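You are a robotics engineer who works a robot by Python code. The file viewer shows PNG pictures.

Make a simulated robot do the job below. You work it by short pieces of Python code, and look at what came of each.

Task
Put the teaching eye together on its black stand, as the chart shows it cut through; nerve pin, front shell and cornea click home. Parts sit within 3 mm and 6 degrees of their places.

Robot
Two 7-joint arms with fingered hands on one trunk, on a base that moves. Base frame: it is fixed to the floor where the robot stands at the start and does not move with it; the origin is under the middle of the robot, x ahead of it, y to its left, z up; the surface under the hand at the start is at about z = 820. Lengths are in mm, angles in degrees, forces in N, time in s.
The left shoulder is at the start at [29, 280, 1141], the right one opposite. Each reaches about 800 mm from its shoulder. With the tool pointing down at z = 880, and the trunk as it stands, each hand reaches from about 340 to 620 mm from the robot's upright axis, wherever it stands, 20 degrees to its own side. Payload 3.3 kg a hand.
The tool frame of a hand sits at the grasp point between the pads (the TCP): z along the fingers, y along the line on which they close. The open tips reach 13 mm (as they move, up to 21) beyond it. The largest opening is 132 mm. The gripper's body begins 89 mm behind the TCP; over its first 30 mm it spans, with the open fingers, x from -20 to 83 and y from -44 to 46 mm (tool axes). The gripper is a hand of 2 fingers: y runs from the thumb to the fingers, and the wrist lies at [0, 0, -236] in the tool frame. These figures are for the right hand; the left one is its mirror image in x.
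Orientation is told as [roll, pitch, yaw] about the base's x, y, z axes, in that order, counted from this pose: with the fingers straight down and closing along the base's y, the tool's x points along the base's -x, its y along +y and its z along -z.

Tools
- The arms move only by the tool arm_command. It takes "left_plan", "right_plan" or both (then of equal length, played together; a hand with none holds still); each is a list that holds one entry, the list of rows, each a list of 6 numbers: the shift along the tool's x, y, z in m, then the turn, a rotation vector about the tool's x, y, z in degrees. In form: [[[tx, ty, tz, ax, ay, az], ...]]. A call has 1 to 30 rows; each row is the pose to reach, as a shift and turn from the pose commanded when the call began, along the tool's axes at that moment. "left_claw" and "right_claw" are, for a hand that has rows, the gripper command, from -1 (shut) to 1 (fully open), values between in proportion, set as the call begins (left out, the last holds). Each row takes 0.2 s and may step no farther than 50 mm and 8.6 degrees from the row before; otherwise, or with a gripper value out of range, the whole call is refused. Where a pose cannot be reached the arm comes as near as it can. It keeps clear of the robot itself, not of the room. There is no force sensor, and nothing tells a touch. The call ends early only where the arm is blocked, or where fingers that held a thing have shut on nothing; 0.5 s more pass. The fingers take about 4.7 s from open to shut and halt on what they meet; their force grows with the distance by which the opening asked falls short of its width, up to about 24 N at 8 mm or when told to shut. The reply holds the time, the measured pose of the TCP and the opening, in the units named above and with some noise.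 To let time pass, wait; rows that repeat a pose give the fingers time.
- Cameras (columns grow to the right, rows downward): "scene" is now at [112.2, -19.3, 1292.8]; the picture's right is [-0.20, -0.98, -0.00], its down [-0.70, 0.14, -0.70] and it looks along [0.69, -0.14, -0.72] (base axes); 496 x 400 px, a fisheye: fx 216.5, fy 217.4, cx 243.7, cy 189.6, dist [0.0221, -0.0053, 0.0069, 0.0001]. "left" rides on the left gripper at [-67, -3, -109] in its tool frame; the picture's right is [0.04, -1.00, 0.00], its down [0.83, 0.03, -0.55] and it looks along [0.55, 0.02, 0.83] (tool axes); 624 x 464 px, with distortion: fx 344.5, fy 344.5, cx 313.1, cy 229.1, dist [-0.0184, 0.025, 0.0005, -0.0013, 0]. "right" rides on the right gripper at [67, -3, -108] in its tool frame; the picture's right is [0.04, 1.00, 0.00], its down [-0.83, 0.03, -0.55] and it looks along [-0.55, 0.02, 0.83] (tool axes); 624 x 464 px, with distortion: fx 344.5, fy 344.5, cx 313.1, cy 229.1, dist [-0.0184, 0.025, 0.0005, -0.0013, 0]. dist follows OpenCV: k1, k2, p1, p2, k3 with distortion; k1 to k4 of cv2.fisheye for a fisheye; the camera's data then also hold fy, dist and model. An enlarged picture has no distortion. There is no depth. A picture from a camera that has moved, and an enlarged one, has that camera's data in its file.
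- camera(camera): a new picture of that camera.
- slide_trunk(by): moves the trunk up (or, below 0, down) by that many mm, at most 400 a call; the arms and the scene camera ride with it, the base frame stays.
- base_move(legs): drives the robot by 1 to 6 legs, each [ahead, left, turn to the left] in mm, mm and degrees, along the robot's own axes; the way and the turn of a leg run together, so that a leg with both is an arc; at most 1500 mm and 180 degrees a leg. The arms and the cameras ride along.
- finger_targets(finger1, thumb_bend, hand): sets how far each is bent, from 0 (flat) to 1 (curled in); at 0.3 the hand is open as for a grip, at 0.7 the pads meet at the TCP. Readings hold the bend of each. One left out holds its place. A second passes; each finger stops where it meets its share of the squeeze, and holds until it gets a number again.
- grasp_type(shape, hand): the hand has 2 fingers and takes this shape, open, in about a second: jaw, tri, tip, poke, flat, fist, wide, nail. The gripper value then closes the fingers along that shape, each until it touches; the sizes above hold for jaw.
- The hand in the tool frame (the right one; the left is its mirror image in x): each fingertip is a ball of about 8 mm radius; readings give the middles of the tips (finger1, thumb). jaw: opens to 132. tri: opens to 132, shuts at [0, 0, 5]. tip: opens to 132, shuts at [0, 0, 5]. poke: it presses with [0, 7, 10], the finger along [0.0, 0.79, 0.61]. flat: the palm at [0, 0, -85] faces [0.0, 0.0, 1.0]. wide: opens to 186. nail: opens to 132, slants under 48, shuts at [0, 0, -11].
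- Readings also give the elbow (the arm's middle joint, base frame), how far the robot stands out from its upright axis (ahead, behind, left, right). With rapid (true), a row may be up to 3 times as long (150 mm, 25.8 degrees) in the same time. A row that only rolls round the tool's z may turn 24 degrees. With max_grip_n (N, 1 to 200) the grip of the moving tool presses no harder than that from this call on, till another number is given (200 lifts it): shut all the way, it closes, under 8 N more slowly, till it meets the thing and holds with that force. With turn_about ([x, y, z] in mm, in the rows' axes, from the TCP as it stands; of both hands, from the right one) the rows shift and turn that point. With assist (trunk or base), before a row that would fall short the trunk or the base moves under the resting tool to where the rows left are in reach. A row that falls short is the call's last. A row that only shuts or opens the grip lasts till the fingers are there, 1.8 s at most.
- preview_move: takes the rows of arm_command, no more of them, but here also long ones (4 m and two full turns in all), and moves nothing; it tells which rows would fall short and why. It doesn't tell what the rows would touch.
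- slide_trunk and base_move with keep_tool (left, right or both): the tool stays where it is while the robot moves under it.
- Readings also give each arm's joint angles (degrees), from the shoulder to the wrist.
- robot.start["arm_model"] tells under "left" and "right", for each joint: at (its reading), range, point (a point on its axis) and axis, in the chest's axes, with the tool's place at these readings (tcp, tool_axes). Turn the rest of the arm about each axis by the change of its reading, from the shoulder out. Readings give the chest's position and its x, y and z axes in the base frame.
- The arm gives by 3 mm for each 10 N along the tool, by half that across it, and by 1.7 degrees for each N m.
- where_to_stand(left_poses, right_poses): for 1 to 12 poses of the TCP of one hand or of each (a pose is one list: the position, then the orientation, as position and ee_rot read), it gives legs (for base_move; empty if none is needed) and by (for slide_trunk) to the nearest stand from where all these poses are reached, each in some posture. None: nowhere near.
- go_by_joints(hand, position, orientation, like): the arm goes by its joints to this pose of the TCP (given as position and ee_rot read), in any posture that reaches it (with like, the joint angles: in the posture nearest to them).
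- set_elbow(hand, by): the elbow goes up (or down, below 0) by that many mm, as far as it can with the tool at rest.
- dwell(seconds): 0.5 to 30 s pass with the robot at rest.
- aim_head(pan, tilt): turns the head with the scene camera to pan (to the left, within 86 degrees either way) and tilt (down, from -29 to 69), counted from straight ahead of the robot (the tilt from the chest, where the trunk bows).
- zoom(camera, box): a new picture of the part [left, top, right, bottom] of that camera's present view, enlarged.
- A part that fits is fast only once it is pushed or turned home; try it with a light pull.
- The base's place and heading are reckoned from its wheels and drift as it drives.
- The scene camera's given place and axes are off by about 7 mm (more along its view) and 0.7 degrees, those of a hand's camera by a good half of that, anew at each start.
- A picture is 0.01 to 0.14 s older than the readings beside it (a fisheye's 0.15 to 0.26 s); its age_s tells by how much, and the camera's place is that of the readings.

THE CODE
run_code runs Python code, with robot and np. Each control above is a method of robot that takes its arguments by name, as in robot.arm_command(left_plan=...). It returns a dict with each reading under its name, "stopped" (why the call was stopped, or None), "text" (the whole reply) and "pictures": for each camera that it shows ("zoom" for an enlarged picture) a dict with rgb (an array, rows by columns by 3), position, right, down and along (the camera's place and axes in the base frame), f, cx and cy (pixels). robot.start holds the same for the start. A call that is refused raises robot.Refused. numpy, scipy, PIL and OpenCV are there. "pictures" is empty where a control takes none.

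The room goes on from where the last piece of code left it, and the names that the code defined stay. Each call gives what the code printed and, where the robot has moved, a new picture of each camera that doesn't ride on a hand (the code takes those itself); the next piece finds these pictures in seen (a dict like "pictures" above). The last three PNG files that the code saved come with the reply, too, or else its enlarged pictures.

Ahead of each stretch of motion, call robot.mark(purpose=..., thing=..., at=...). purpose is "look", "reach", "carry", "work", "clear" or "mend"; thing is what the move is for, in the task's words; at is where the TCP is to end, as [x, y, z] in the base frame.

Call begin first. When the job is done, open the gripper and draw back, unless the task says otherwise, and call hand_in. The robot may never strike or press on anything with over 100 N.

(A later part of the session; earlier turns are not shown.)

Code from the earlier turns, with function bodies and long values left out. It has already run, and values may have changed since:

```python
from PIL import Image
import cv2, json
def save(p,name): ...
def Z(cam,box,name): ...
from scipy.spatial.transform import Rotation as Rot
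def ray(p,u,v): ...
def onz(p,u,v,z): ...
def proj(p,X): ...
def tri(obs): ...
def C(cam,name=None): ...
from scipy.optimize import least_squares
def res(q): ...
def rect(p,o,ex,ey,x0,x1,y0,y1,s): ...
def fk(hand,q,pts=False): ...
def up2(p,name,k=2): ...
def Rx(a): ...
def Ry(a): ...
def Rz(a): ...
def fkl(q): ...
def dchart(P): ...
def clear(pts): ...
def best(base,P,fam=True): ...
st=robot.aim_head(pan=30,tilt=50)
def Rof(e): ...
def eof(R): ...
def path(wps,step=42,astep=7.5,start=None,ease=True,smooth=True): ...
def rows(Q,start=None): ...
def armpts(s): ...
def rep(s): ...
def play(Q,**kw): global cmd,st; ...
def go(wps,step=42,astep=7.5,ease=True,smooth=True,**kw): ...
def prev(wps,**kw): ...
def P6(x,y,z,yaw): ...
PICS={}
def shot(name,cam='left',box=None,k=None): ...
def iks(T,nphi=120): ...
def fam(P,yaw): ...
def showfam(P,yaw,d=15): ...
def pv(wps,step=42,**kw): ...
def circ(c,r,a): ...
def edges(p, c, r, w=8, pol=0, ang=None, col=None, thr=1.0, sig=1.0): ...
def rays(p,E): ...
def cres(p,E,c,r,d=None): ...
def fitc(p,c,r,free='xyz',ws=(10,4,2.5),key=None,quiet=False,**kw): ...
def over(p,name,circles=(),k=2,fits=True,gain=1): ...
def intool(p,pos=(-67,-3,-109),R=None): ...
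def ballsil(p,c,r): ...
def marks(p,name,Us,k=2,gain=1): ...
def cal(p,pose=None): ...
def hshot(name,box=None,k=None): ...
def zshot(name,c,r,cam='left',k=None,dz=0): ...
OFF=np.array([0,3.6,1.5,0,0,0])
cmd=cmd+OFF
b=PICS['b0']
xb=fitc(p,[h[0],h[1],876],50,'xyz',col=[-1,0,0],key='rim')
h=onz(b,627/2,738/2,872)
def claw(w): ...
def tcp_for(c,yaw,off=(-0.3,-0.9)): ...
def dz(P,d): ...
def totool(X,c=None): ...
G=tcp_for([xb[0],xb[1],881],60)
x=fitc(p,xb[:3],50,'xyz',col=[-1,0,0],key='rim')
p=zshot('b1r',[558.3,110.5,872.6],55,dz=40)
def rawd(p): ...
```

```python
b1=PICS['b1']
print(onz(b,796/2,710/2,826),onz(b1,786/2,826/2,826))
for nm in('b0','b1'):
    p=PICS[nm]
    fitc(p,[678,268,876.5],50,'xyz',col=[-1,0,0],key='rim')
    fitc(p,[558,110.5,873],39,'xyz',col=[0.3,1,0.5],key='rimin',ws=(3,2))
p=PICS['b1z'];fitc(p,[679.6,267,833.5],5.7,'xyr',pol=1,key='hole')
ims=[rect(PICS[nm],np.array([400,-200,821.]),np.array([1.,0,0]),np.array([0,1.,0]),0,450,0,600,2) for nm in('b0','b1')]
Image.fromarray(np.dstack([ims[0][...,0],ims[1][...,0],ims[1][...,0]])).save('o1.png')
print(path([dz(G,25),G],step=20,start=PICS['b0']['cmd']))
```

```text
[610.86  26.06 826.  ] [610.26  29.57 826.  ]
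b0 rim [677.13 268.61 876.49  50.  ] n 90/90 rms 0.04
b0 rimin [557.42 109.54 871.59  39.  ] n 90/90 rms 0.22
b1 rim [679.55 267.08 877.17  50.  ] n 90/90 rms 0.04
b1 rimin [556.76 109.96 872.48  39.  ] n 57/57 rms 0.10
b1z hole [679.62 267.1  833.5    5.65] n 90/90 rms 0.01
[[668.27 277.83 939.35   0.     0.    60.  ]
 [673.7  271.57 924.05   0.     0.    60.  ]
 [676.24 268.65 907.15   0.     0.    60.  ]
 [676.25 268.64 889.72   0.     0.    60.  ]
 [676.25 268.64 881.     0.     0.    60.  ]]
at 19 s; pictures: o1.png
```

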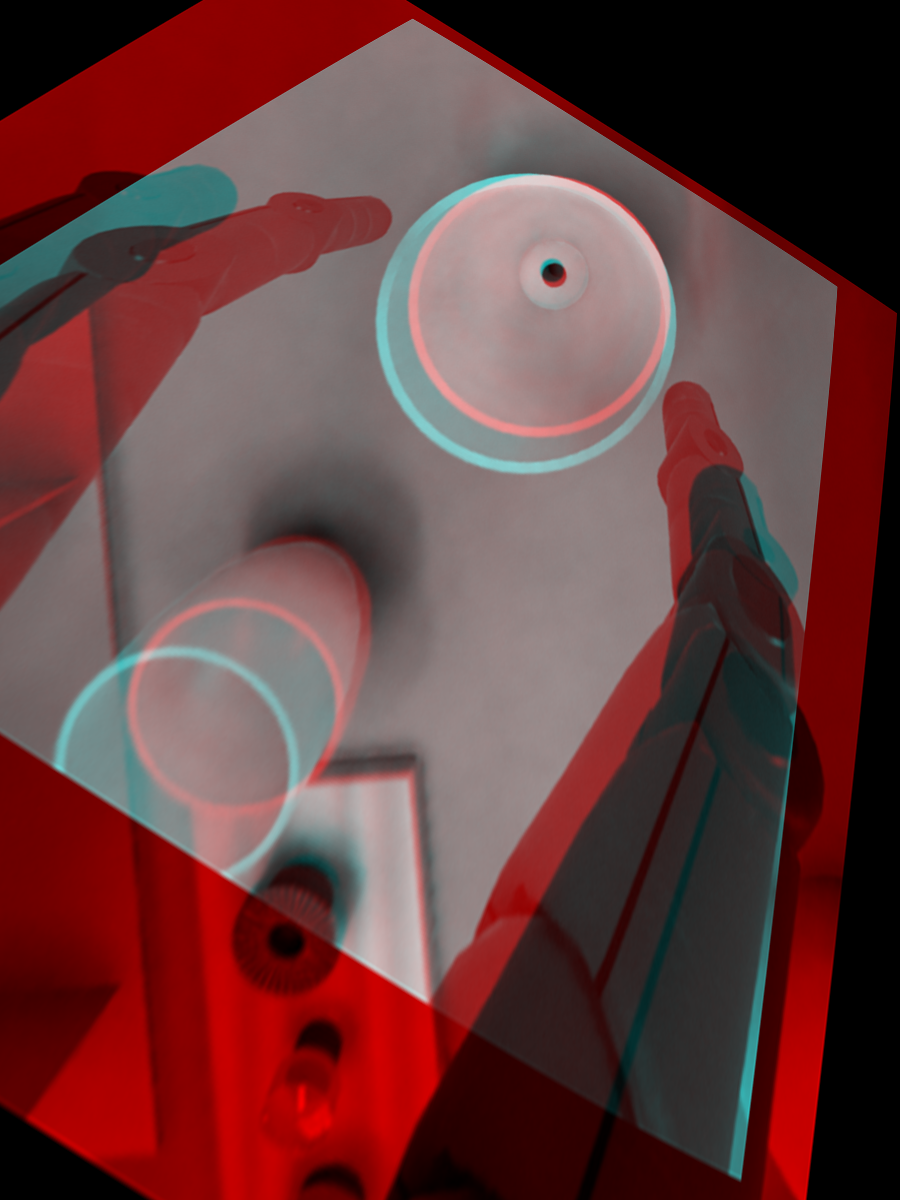

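```python
def hold(n=1,**kw): return play(np.array([cmd]*n),**kw)
G=tcp_for([679.6,267.05,877.5],60,off=(-0.2,-1.0))
go([G],step=3)
hold(1,left_claw=-1,max_grip_n=12)
p=zshot('b2z',[679.6,267,877],58);x=fitc(p,[679.6,267,877],50,'xyz',col=[-1,0,0],key='rim');print(totool(x))
y=fitc(p,x[:3]-[0,0,43.6],5.7,'xyr',pol=1,key='hole');print(totool(y))
hshot('b2',k=2);
```

```text
t 20.2 stop None pos [678.9, 266.8, 876.2] [0.2, 0.1, 60.1] d [ 0.27 -0.58 -1.3   0.2   0.1   0.1 ] 
  gap 112.0 [0.35, 0.37] [[-0.1, 64.9, 3.9], [-0.5, -64.8, 5.3]] q [104.7, 118.7, -141.8, 54.3, -53.3, 15.5, -118.4] elb [516.5, 190.7, 1288.4] chest [111.2, -179.2, 1340.9] clr 164
   ["left joints allow a turn about the tool's z of: [60.0, -360.0]"]
t 21.9 stop None pos [678.8, 266.9, 876.2] [0.2, 0.1, 60.1] d [ 0.17 -0.48 -1.3   0.2   0.1   0.1 ] 
  gap 91.6 [0.43, 0.42] [[-0.4, 53.5, 5.6], [0.9, -54.9, 4.5]] q [104.7, 118.7, -141.8, 54.3, -53.3, 15.5, -118.4] elb [516.4, 192.5, 1290.8] chest [111.2, -179.2, 1340.9] clr 164
   ["left joints allow a turn about the tool's z of: [60.0, -360.0]"]
b2z rim [680.33 266.99 876.62  50.  ] n 84/86 rms 0.11
[-0.52 -1.66  0.88]
b2z hole [680.22 267.13 833.02   5.64] n 90/90 rms 0.02
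[-0.58 -1.49 44.48]
at 22 s; pictures: scene, b2.png
```

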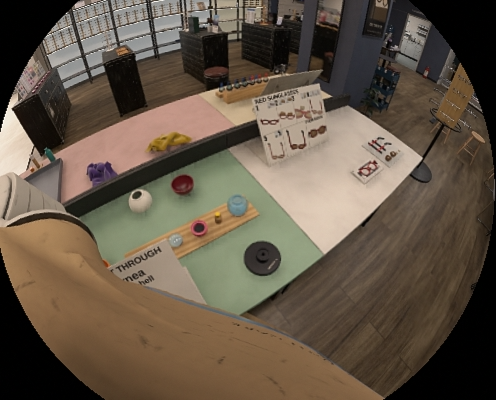

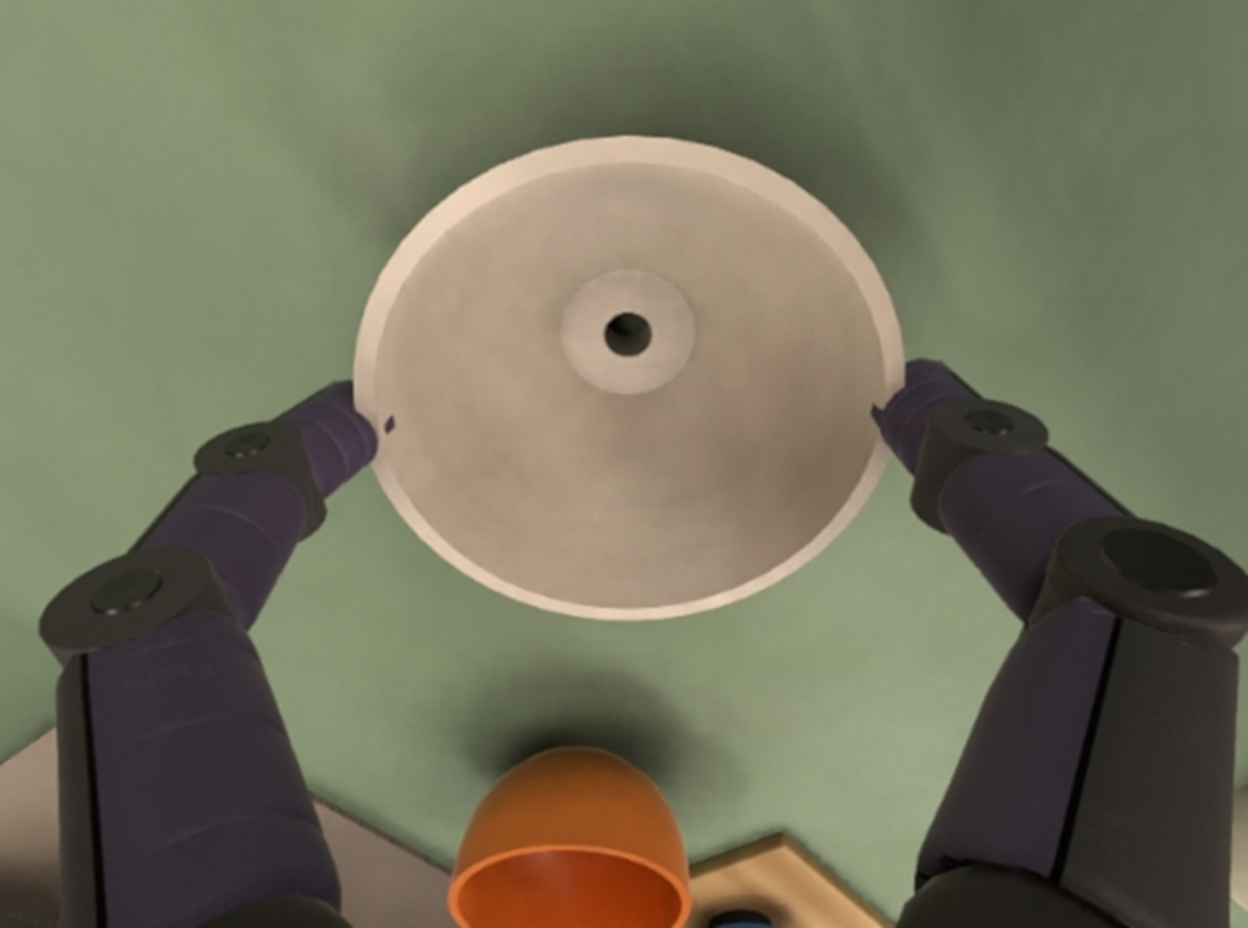

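```python
STAND=np.array([394.0,-408.0,819.5])
YS=-35
G=tcp_for([STAND[0],STAND[1],STAND[2]+92+1+22],YS,off=(-0.55,-1.55))
W1=[dz(cmd,25),P6(688,225,945,55),P6(700,10,972,25),P6(610,-265,975,-10),P6(440,-385,962,-32),G]
print(pv(W1),len(path(W1)))
robot.mark(purpose='carry',thing='back shell',at=[394.,-408.,913.])
go([dz(cmd,18)],step=8)
p=zshot('b3z',cmd[:3],60);x=fitc(p,np.array([680.3,267,876.6+18]),50,'xyz',col=[-1,0,0],key='rim');print(totool(x))
y=fitc(p,x[:3]-[0,0,43.6],5.7,'xyr',pol=1,key='hole');print(totool(y))
```

```text
ok 22
t 23.2 stop None pos [678.9, 266.6, 893.9] [0.2, 0.1, 60.1] d [ 0.27 -0.78 -1.6   0.2   0.1   0.1 ] 
  gap 90.4 [0.43, 0.43] [[-0.4, 53.5, 5.6], [-0.1, -54.0, 4.7]] q [100.7, 120.3, -134.0, 56.9, -57.3, 13.5, -119.6] elb [509.9, 201.1, 1297.6] chest [111.1, -179.1, 1340.6] clr 170
   ["left joints allow a turn about the tool's z of: [90.0, -360.0]"]
b3z rim [680.   267.19 894.63  50.  ] n 84/85 rms 0.11
[-0.52 -1.28  0.87]
b3z hole [679.91 267.36 851.03   5.65] n 90/90 rms 0.01
[-0.62 -1.12 44.47]
at 23 s; pictures: scene, 117_zoom.png
```

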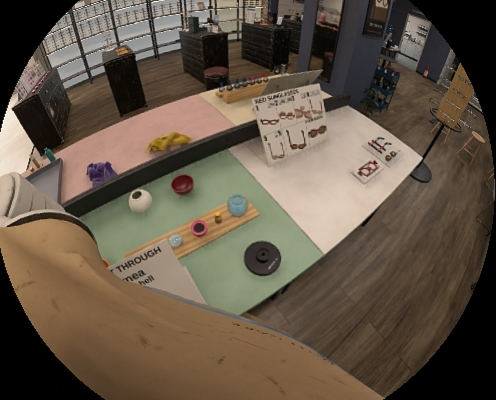

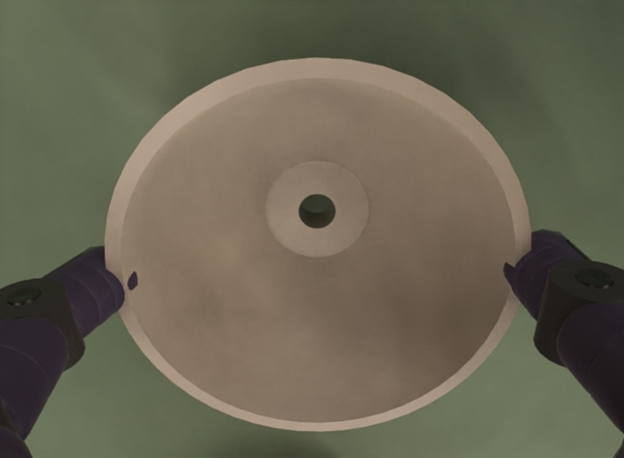

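```python
W1=[P6(686,240,945,56),P6(700,10,968,25),P6(610,-265,975,-10),P6(425,-395,962,-33),G]
print(pv(W1,step=33),len(path(W1,step=33)))
go(W1,step=33)
hshot('c0',k=2)
p=hshot('c0z',box=[160,0,470,320]);x=fitc(p,cmd[:3]+Rof(cmd[3:])@[-0.5,-1.3,0.9],50,'xyz',col=[-1,0,0],key='rim');print(totool(x))
y=fitc(p,x[:3]-[0,0,43.6],5.7,'xyr',pol=1,key='hole');print(totool(y))
fitc(p,STAND+[0,0,14],56,'xy',pol=-1,key='plate',ang=[(-60,60)])
over(p,'o1.png')
zshot('c0s',[397,-404,940],75,'scene',k=2,dz=120);
```

```text
ok 27
t 29.7 stop None pos [395.9, -408.3, 933.6] [-0.3, 0.0, -34.7] d [ 1.46 -1.89 -0.9  -0.3   0.    0.3 ] 
  gap 62.3 [0.53, 0.49] [[-0.4, 36.8, 3.8], [0.2, -41.6, 4.5]] q [86.6, 10.0, -110.2, 95.0, -69.2, -5.6, -72.5] elb [532.2, -277.4, 1314.9] chest [110.9, -183.0, 1341.4] clr 180
   ["left joints allow a turn about the tool's z of: [110.0, -250.0]"]
too few edges rim
[-0.69 -0.96 -3.59]
too few edges hole
[-35721.86   1015.47     40.01]
c0z plate [ 393.95 -405.99  833.5    56.  ] n 36/36 rms 0.04
at 30 s; pictures: scene, c0.png, o1.png, c0s.png
```

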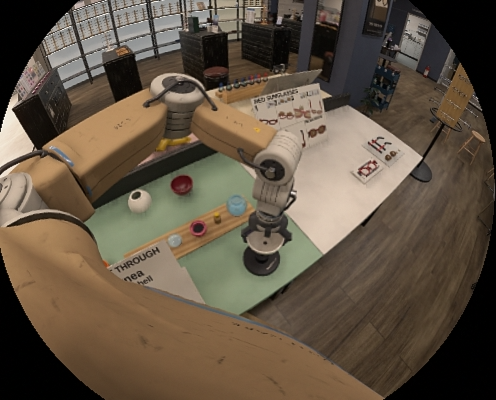

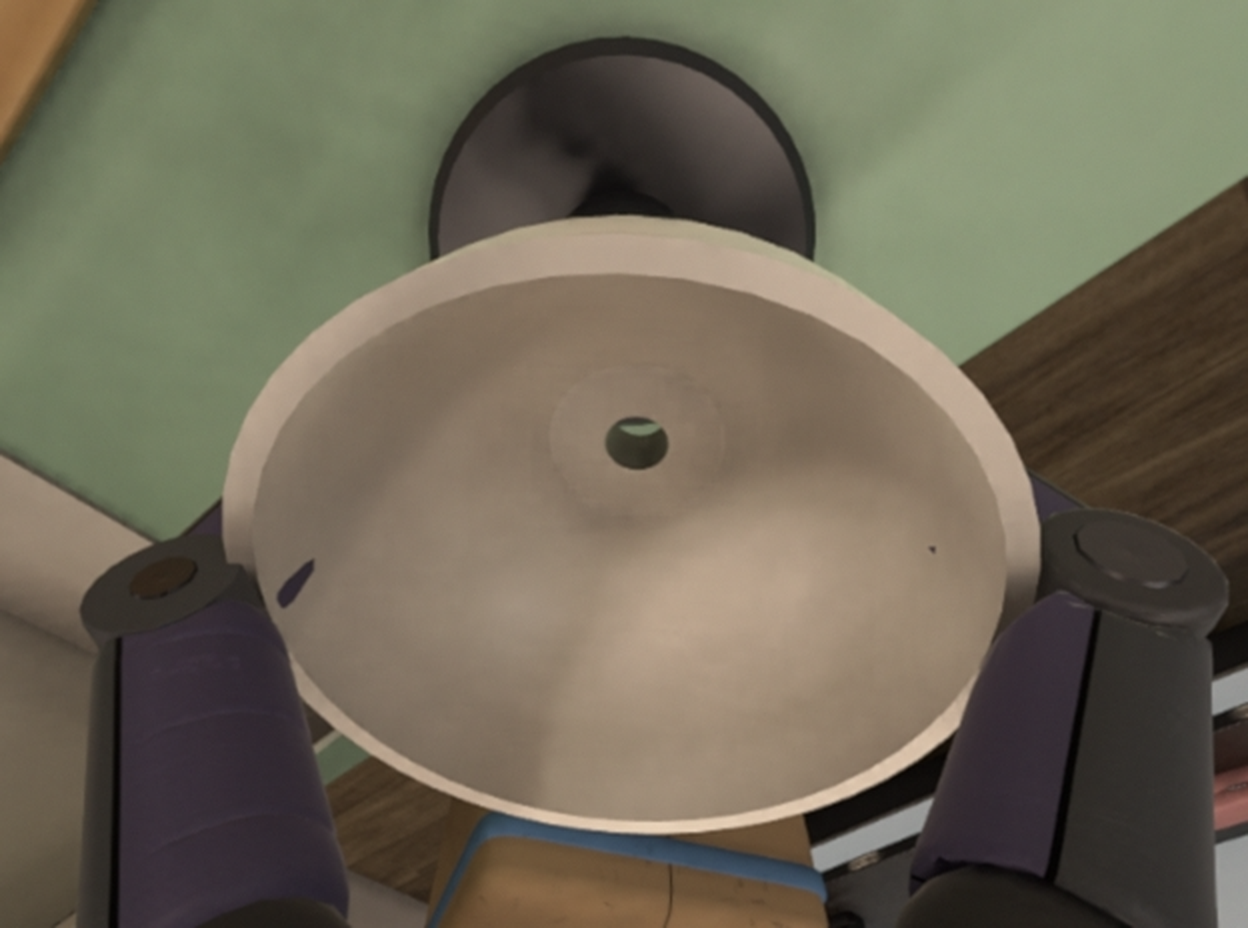

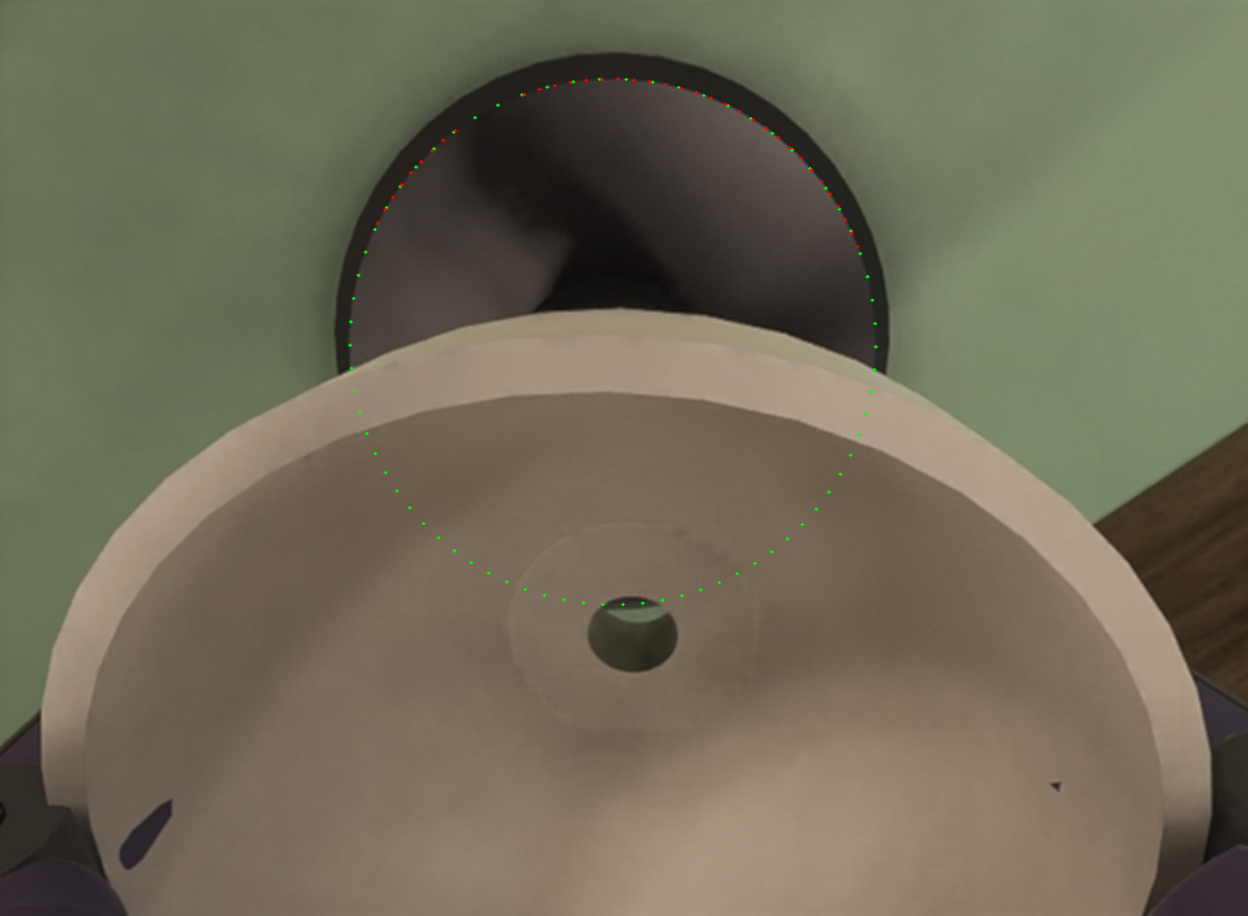

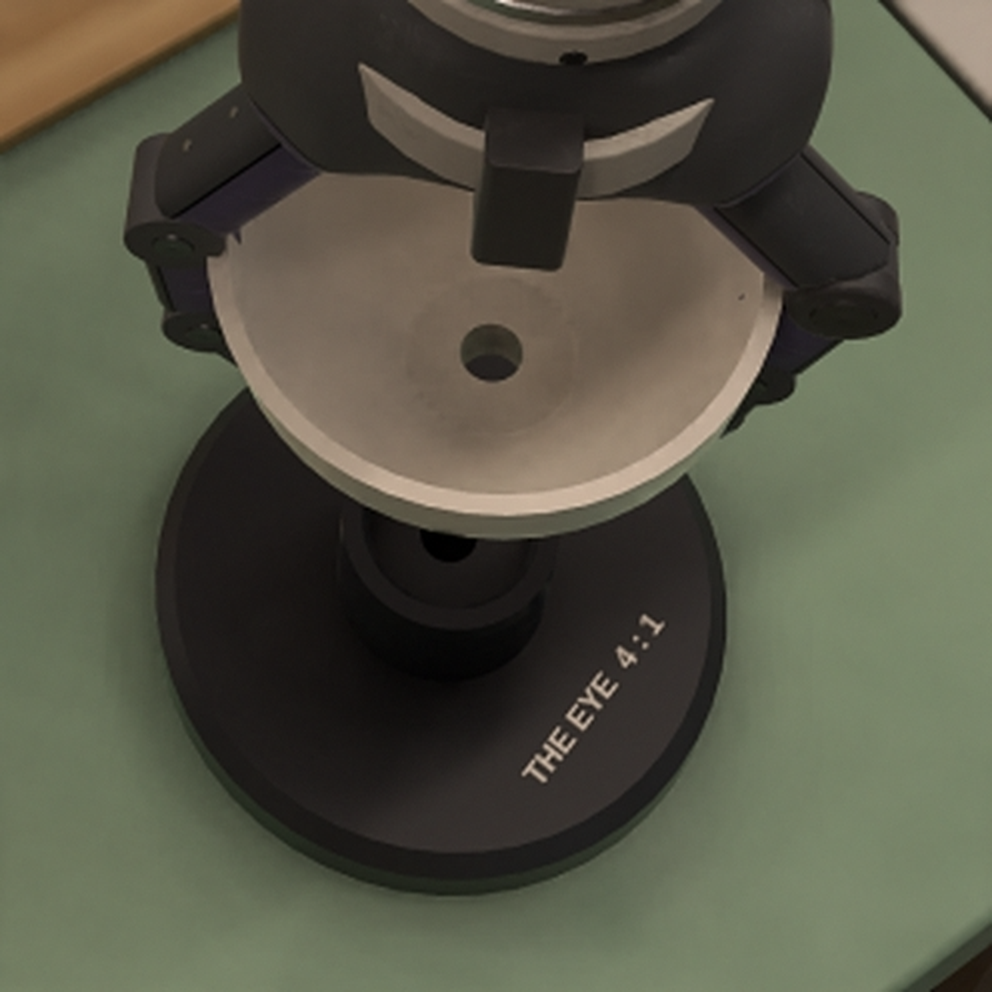

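```python
def inobj(p,X):
    R=Rot.from_rotvec([X[3],X[4],0],degrees=True).as_matrix();q=dict(p)
    q['position']=R.T@(p['position']-X[:3])
    for k in('right','down','along'):q[k]=R.T@p[k]
    return q
def axpt(X,z): return X[:3]+Rot.from_rotvec([X[3],X[4],0],degrees=True).apply([0,0,z])
def fitpose(obs,X0,free=(0,1,2,3,4),ws=(10,4,2.5),name='',quiet=False):
    # obs: list of (picture, z, r, kwargs)
    X=np.array(X0,float);free=list(free)
    for w in ws:
        Es=[edges(inobj(p,X),np.array([0,0,z]),r,w=min(w,kw.get('wmax',99)),**{k:v for k,v in kw.items() if k!='wmax'}) for p,z,r,kw in obs]
        def f(q,sep=False):
            Y=X.copy();Y[free]=q
            rs=[cres(inobj(p,Y),E,np.array([0,0,z]),r) if len(E) else np.zeros(0) for (p,z,r,kw),E in zip(obs,Es)]
            return rs if sep else np.concatenate(rs)
        sc=np.linalg.norm(X[:3]-obs[0][0]['position'])/obs[0][0]['f']
        s=least_squares(f,X[free],loss='cauchy',f_scale=sc*max(0.4,w/6));X[free]=s.x
    rs=f(s.x,True)
    if not quiet:print(name,X,['%d: %.2f/%.2f'%(len(r),np.median(r),np.median(abs(r))) for r in rs if len(r)])
    for p,_,_,_ in obs:p['ov']=p.get('ov',{});p['ov'][name]=[]
    for (p,z,r,kw),E in zip(obs,Es): p['ov'][name].append((proj(inobj(p,X),circ([0,0,z],r,np.arange(0,360,5.))),E))
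    return X
def ov(p,name,k=2,gain=1,extra=()):
    im=cv2.resize(np.clip(p['rgb'].astype(float)*gain,0,255).astype(np.uint8),None,fx=k,fy=k,interpolation=cv2.INTER_CUBIC)
    def dots(U,col):
        for u in U:
            if abs(u).max()<5000:cv2.circle(im,tuple(int(round(((t+.5)*k-.5)*16)) for t in u),18,col,-1,cv2.LINE_AA,4)
    for L in p.get('ov',{}).values():
        for U,E in L: dots(U,(0,255,0));dots(E,(255,0,255))
    for U in extra:dots(U,(0,255,255))
    Image.fromarray(im).save(name)
def initpose(p,sets,X0,free=(0,1,2,3,4),k=2):
    X=np.array(X0,float);free=list(free)
    def f(q):
        Y=X.copy();Y[free]=q
        return np.concatenate([cres(inobj(p,Y),np.array(E,float)/k,np.array([0,0,z]),r) for z,r,E in sets])
    X[free]=least_squares(f,X[free]).x;return X
p=PICS['c0']
X=initpose(p,[(0,50,[(224,510),(1039,540),(640,833),(400,778),(900,772),(300,343),(960,362)]),(-43.6,5.65,[(606,442),(668,442),(637,416),(637,469)])],[394,-407,966,0,0]);print(X)
pz=hshot('c0y',box=[100,0,530,430])
XB=fitpose([(pz,0,50,dict(col=[-1,0,0],ang=[(35,75),(-75,-35),(115,245)])),(pz,0,46.5,dict(pol=1,ang=[(-70,70)])),(PICS['c0z'],-43.6,5.65,dict(pol=1))],X,name='back')
XS=fitpose([(PICS['c0z'],14,56,dict(pol=-1,ang=[(-85,85)]))],np.r_[STAND,0,0],free=(0,1,2),name='stand')
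print(totool(XB),axpt(XB,-56),XS)
ov(pz,'o1.png')
```

```text
[ 393.77 -407.18  981.87   -2.27    1.11]
back [ 394.02 -406.62  981.41   -3.07    1.55] ['72: -0.00/0.05', '46: -0.05/0.06', '90: 0.01/0.02']
stand [ 394.   -405.94  819.52    0.      0.  ] ['52: 0.00/0.05']
[  0.23  -0.41 -46.91] [ 392.51 -409.62  925.51] [ 394.   -405.94  819.52    0.      0.  ]
at 30 s; pictures: o1.png
```

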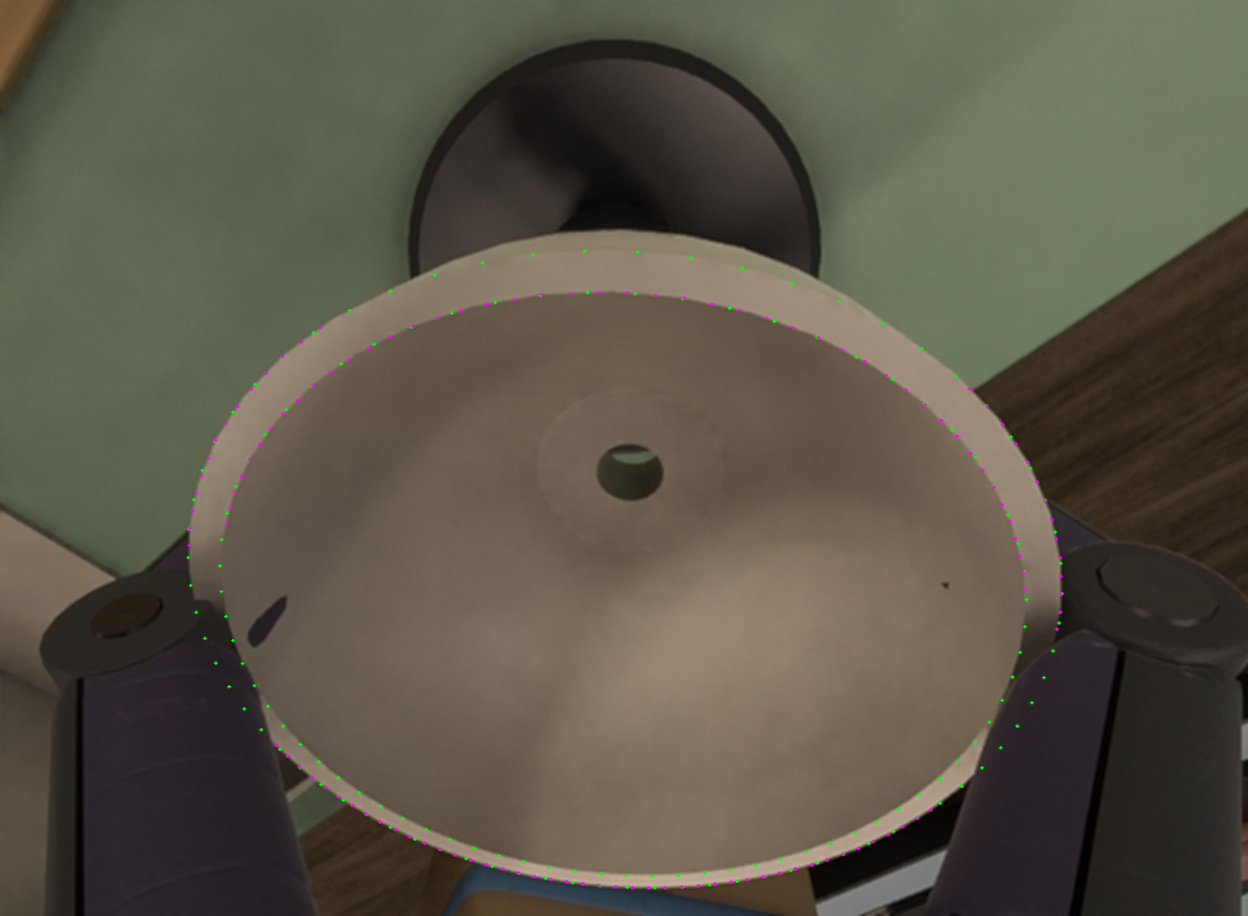

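```python
def RX(X): return Rot.from_rotvec([X[3],X[4],0],degrees=True).as_matrix()
def handfor(X,Xd):
    D=RX(Xd)@RX(X).T
    return np.r_[np.array(Xd[:3])+D@(cmd[:3]-X[:3]),eof(D@Rof(cmd[3:]))]
def carried(X,c0,c1=None):
    c1=cmd if c1 is None else c1;D=Rof(c1[3:])@Rof(c0[3:]).T;n=D@RX(X)[:,2];ax=np.cross([0,0,1],n);s=np.linalg.norm(ax)
    return np.r_[c1[:3]+D@(X[:3]-c0[:3]),(np.degrees(np.arcsin(s))*ax/(s+1e-12))[:2]]
def meas_back(X,tag):
    pz=hshot(tag+'y',box=[100,0,530,430]);p=hshot(tag+'z',box=[170,0,460,270])
    XB=fitpose([(pz,0,50,dict(col=[-1,0,0],ang=[(35,75),(-75,-35),(115,245)])),(pz,0,46.5,dict(pol=1,ang=[(-70,70)])),(p,-43.6,5.65,dict(pol=1))],X,name='back')
    XS_=fitpose([(p,14,56,dict(pol=-1,ang=[(-60,60)])),(p,10,60,dict(pol=1,ang=[(40,70),(-70,-40)]))],XS,free=(0,1),name='stand')
    ov(pz,'o1.png');ov(p,'o2.png');print('boss',axpt(XB,-56)-XS_[:3],'intool',totool(XB));return XB,XS_
Xd=np.r_[XS[:3]+[0,0,92+11],0,0];G=handfor(XB,Xd);print(G)
c0=cmd.copy();go([dz(G,20),G],step=14)
XB,XS=meas_back(carried(XB,c0),'c1')
```

```text
[ 395.68 -403.22  875.72    3.4     0.5   -34.99]
t 31.4 stop None pos [396.4, -404.5, 877.1] [3.6, 0.3, -35.1] d [ 0.72 -1.28  1.38  0.2  -0.2  -0.11] 
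  gap 62.3 [0.53, 0.49] [[-0.6, 37.5, 4.1], [0.2, -41.6, 4.5]] q [79.7, 4.5, -115.3, 82.6, -66.1, -6.3, -78.3] elb [506.4, -286.3, 1276.9] chest [110.7, -183.1, 1341.4] clr 155
   ["left joints allow a turn about the tool's z of: [110.0, -260.0]"]
back [ 393.95 -405.94  922.52   -0.06    0.11] ['72: 0.01/0.03', '46: -0.04/0.05', '90: 0.03/0.03']
stand [ 394.15 -407.23  819.52    0.      0.  ] ['29: 0.05/0.09', '19: -0.22/0.22']
boss [-0.31  1.23 47.  ] intool [  0.27  -0.43 -46.91]
at 31 s; pictures: scene, o1.png, o2.png
```

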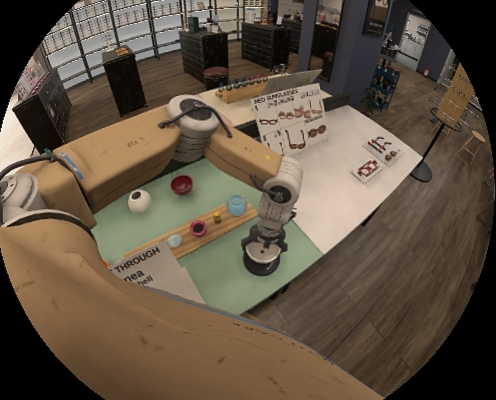

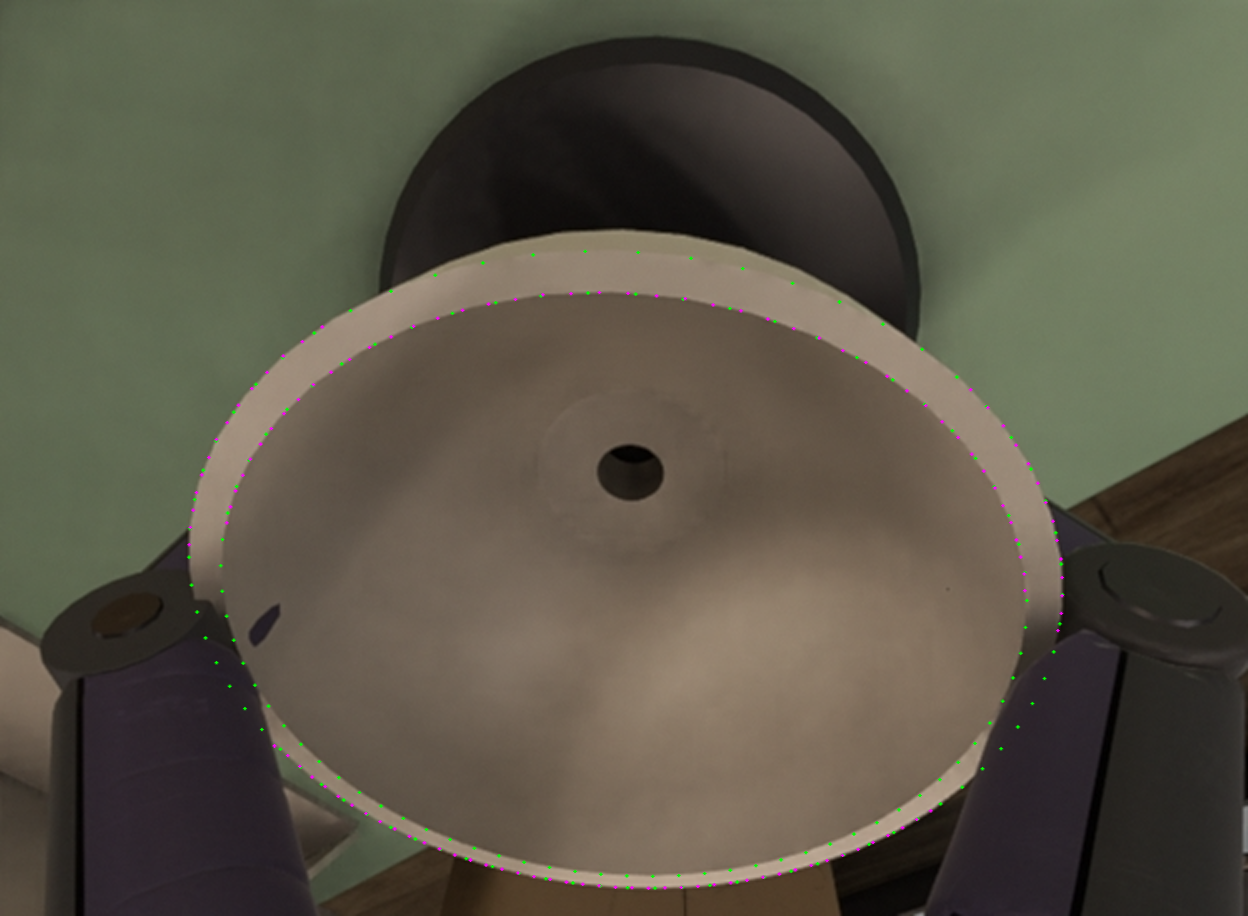

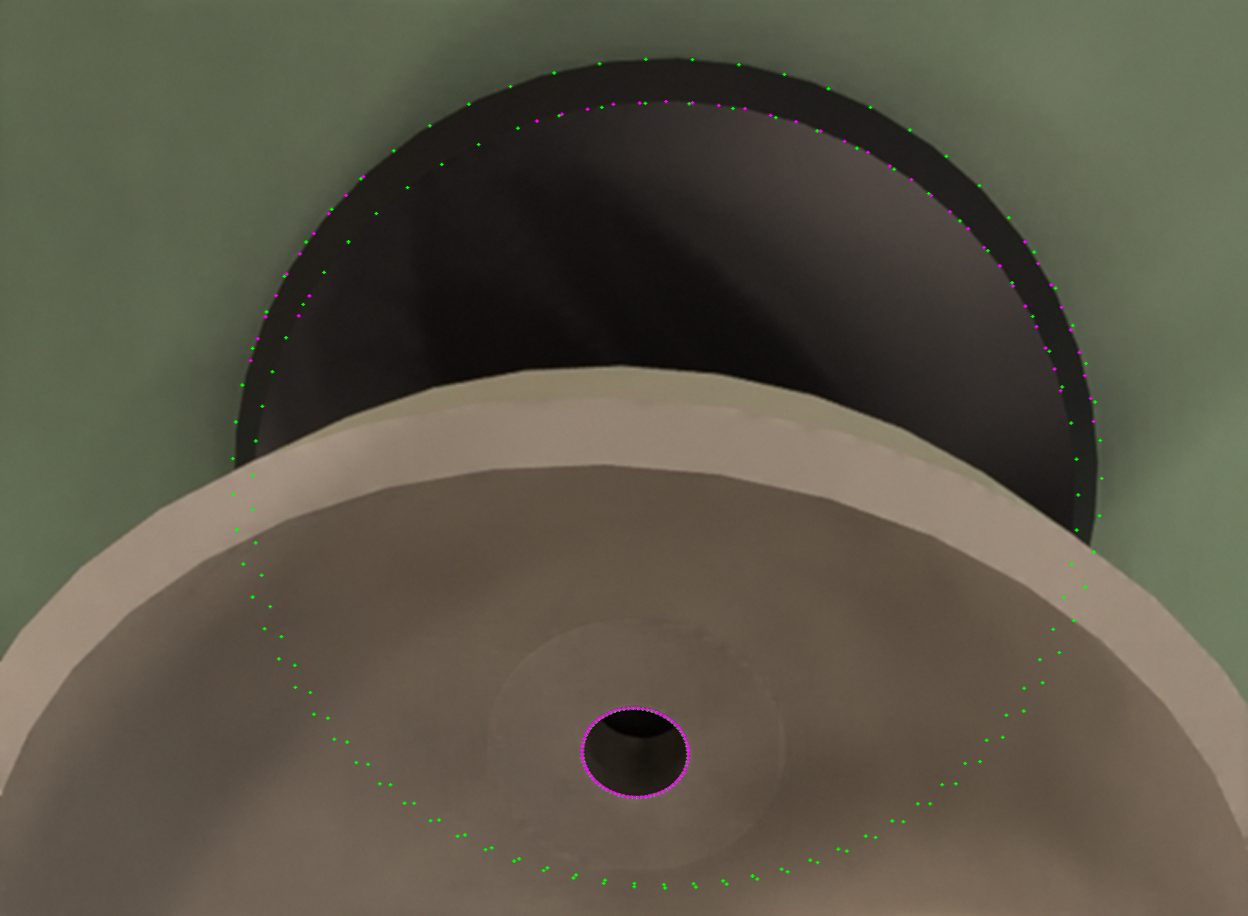

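```python
p=PICS['c1z']
XS=fitpose([(p,14,56,dict(pol=-1,ang=[(-65,65)])),(p,10,60,dict(pol=1,ang=[(40,70),(-70,-40)]))],XS,free=(0,1,2),name='stand');print(axpt(XB,-56)-XS[:3])
ps=zshot('c1s',[397,-404,930],66,'scene',dz=110)
XSs=fitpose([(ps,14,56,dict(pol=-1,ang=[(-70,70)],thr=0.3,wmax=4)),(ps,0,60,dict(pol=1,ang=[(-70,70)]))],[397.3,-403.6,823.5,0,0],free=(0,1,2),name='stand')
XBs=fitpose([(ps,0,50,dict(pol=-1,ang=[(-70,70)])),(ps,0,46.5,dict(pol=1,ang=[(-70,70)])),(ps,-43.6,5.65,dict(pol=1))],np.r_[XSs[:3]+[0,0,104],0,0],free=(0,1,2),name='back')
print(XBs-XSs)
ov(ps,'o1.png',gain=1.5)
```

```text
stand [ 394.22 -407.17  817.85    0.      0.  ] ['33: 0.01/0.04', '20: -0.03/0.04']
[-0.38  1.17 48.67]
stand [ 394.94 -402.5   826.39    0.      0.  ] ['38: -0.02/0.05', '41: 0.02/0.04']
back [ 395.63 -401.87  927.04    0.      0.  ] ['45: 0.04/0.07', '47: -0.08/0.09', '90: 0.07/0.07']
[  0.69   0.63 100.65   0.     0.  ]
at 31 s; pictures: o1.png
```

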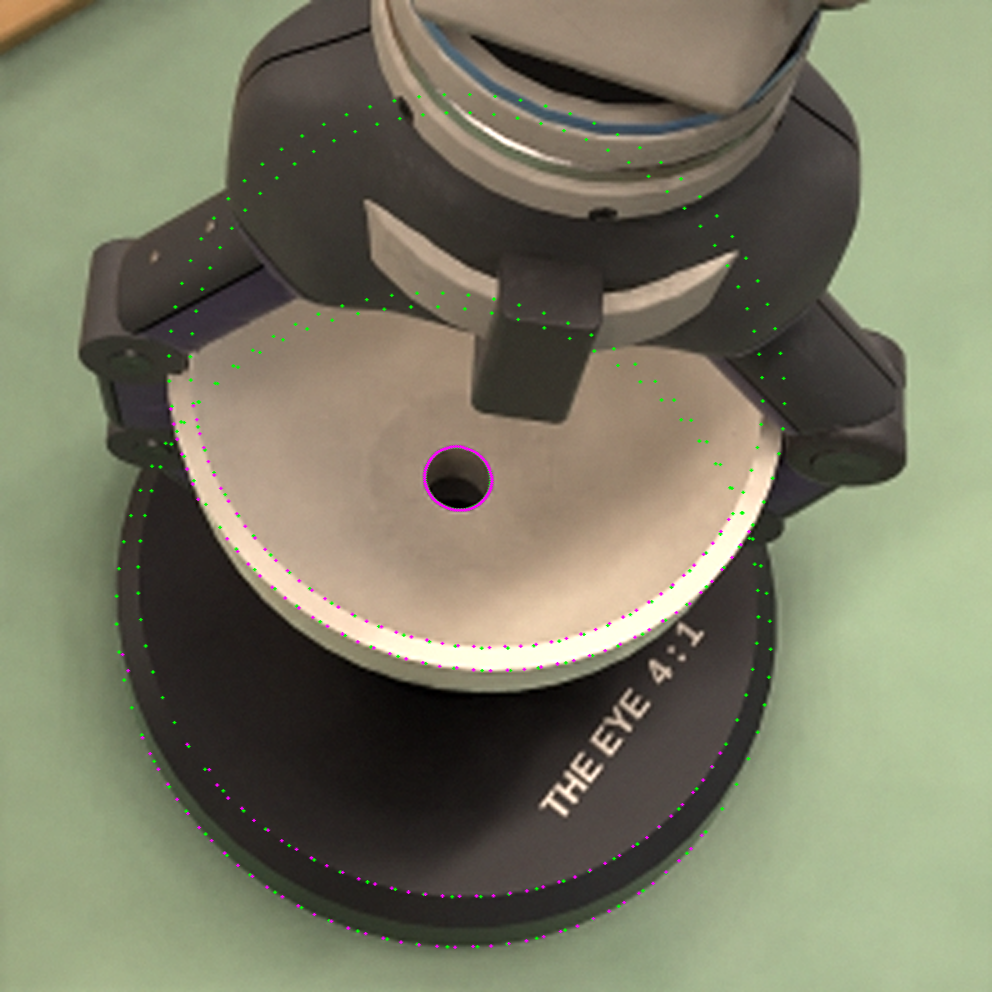

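```python
d=XS[:3]+[0,0,36]-axpt(XB,-56);G=cmd+np.r_[d,0,0,0]
c0=cmd.copy();go([dz(G,9),G],step=3)
XB,XS_=meas_back(carried(XB,c0),'c2')
p=PICS['c2z']
XS=fitpose([(p,14,56,dict(pol=-1,ang=[(-65,65)])),(p,10,60,dict(pol=1,ang=[(40,70),(-70,-40)]))],XS_,free=(0,1,2),name='stand');print(axpt(XB,-56)-XS[:3])
```

```text
t 32.9 stop None pos [396.4, -405.4, 864.9] [3.6, 0.3, -35.1] d [ 0.34 -1.01  1.85  0.2  -0.2  -0.11] 
  gap 62.2 [0.53, 0.48] [[-0.6, 37.5, 4.1], [0.2, -41.6, 4.5]] q [78.2, 3.8, -116.3, 79.9, -64.7, -6.5, -80.0] elb [501.8, -287.2, 1270.1] chest [110.1, -183.0, 1342.6] clr 151
   ["left joints allow a turn about the tool's z of: [110.0, -260.0]"]
back [ 394.31 -407.16  909.97    0.01    0.31] ['72: 0.01/0.03', '46: -0.03/0.04', '90: 0.02/0.02']
stand [ 393.37 -407.38  817.85    0.      0.  ] ['25: 0.02/0.04', '20: -0.08/0.08']
boss [ 0.63  0.22 36.12] intool [  0.26  -0.49 -47.03]
stand [ 393.38 -407.39  817.42    0.      0.  ] ['27: 0.02/0.03', '20: -0.02/0.04']
[ 0.63  0.23 36.55]
at 33 s; pictures: scene, o1.png, o2.png
```

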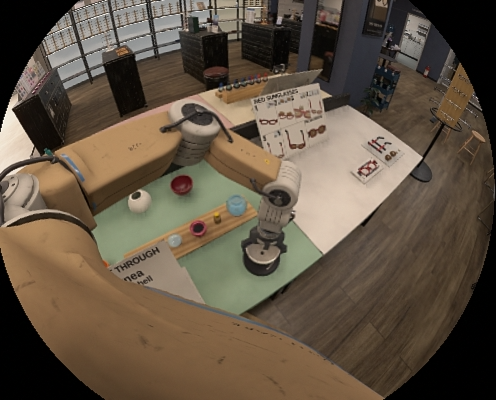

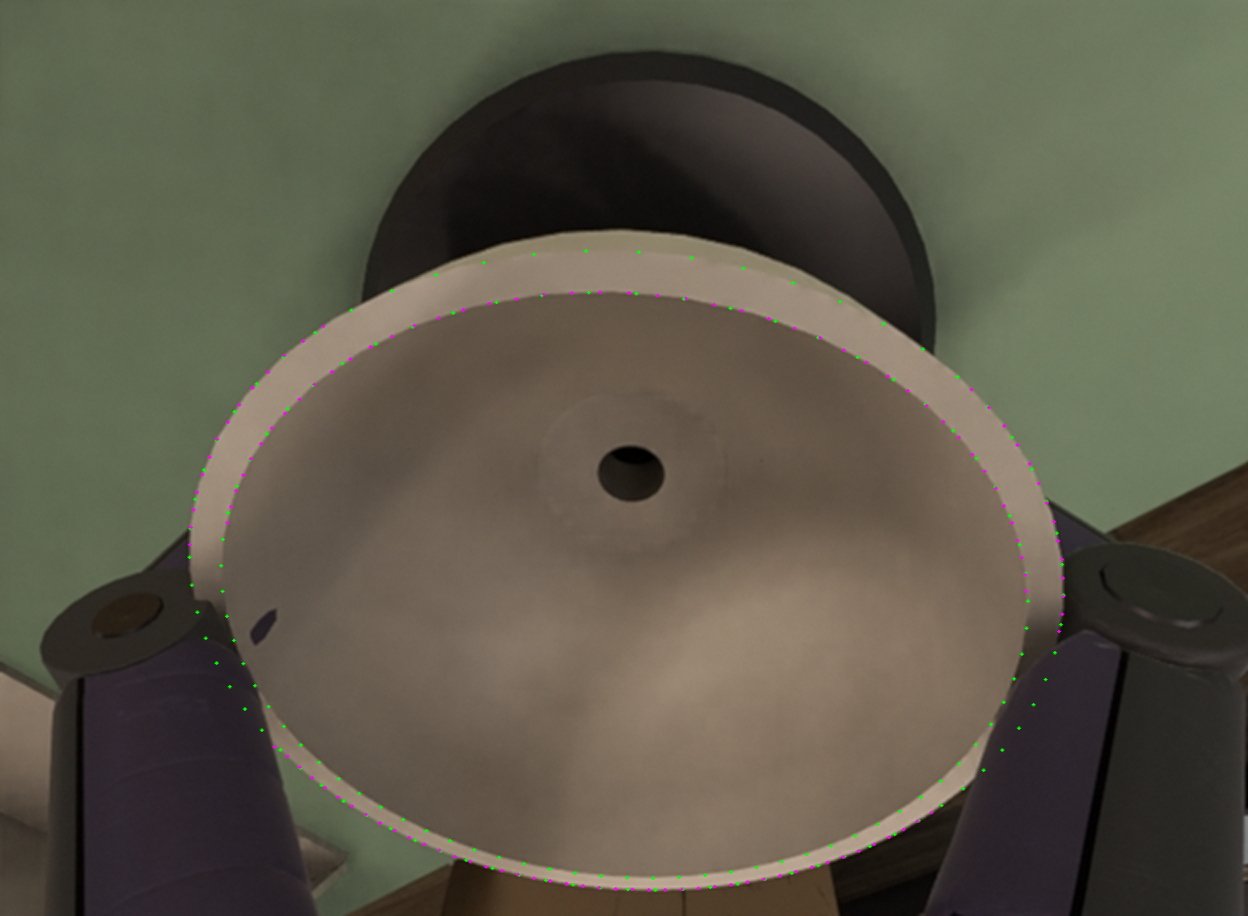

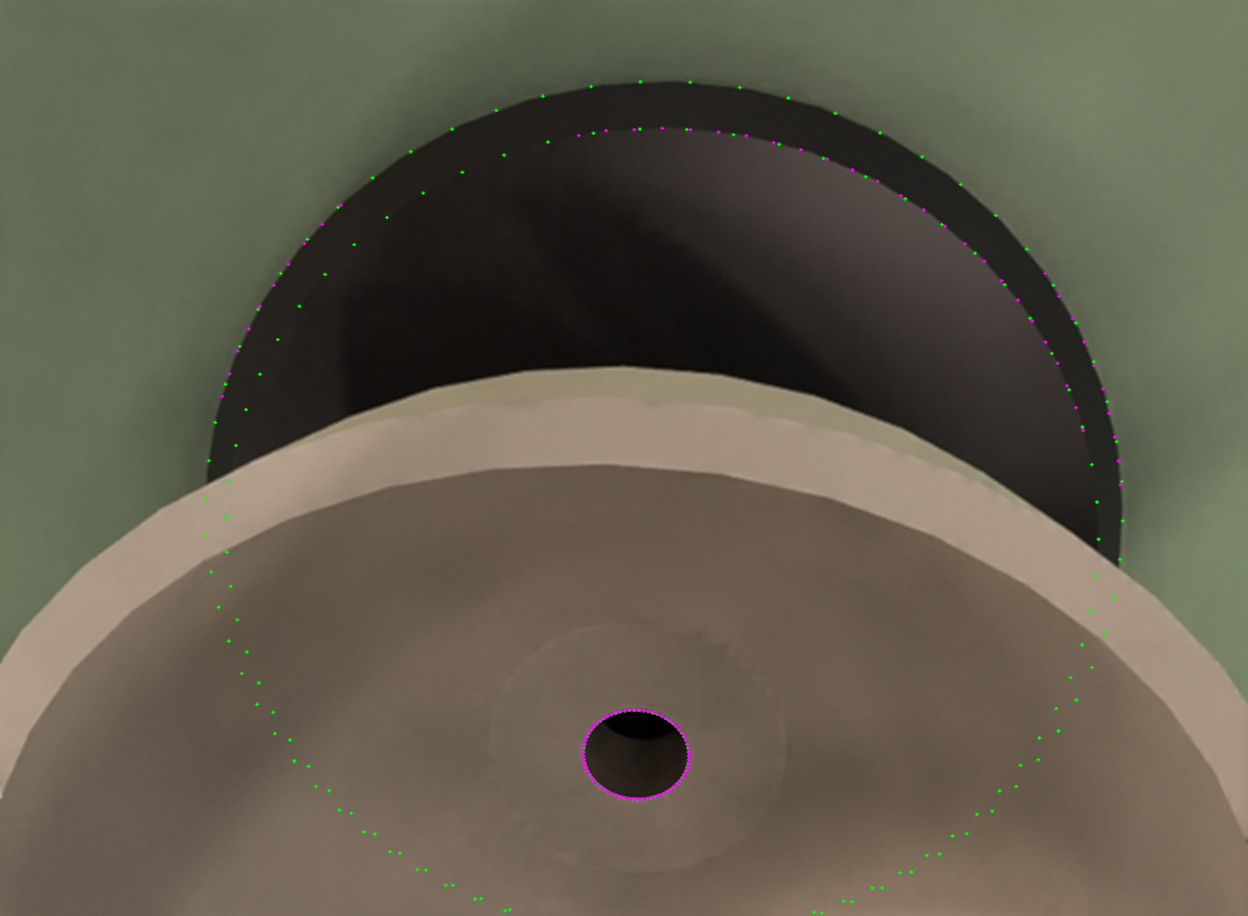

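```python
robot.mark(purpose='clear',thing='back shell',at=[396.,-405.,965.])
hold(1,left_claw=1)
if st['left_finger_gap']<124: hold(1,left_claw=1)
if st['left_finger_gap']>=124:
    go([cmd+[-1,-2,45,-1.5,-0.2,0],P6(395,-406,960,YS)],step=22)
    hshot('c3',k=2)
    p=zshot('c3z',[394,-407,912],62,dz=90)
    XS=fitpose([(p,14,56,dict(pol=-1,ang=[(-50,50)])),(p,10,60,dict(pol=1,ang=[(30,60),(-60,-30)]))],[394,-406.5,819,0,0],free=(0,1,2),name='stand')
    XB=fitpose([(p,0,50,dict(col=[-1,0,0])),(p,-43.6,5.65,dict(pol=1))],np.r_[XS[:3]+[0,0,92],0,0],name='back');print(XB-XS);ov(p,'o1.png')
```

```text
t 34.6 stop None pos [395.8, -406.1, 864.2] [3.2, 0.3, -35.1] d [-0.26 -1.71  1.15 -0.2  -0.2  -0.11] 
  gap 131.5 [0.29, 0.3] [[0.1, 74.9, 4.7], [0.2, -75.4, 3.6]] q [78.2, 3.8, -116.2, 80.0, -64.6, -6.6, -80.0] elb [501.8, -287.2, 1270.1] chest [110.0, -183.4, 1342.6] clr 151
   ["left joints allow a turn about the tool's z of: [110.0, -260.0]"]
t 36.5 stop None pos [394.1, -406.3, 960.3] [0.0, 0.1, -35.1] d [-0.9 -0.3  0.3 -0.   0.1 -0.1] 
  gap 132.1 [0.3, 0.3] [[-0.1, 74.4, 5.9], [-0.3, -74.0, 5.1]] q [90.0, 10.7, -108.1, 98.6, -72.1, -3.0, -69.9] elb [533.2, -277.9, 1329.6] chest [111.2, -184.0, 1339.3] clr 182
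   ["left joints allow a turn about the tool's z of: [110.0, -240.0]"]
stand [ 394.88 -408.49  819.26    0.      0.  ] ['30: 0.02/0.04', '20: -0.03/0.05']
back [ 395.05 -408.38  911.88    0.2    -0.07] ['90: 0.01/0.03', '90: -0.05/0.05']
[ 0.17  0.11 92.62  0.2  -0.07]
at 37 s; pictures: scene, c3.png, o1.png
```

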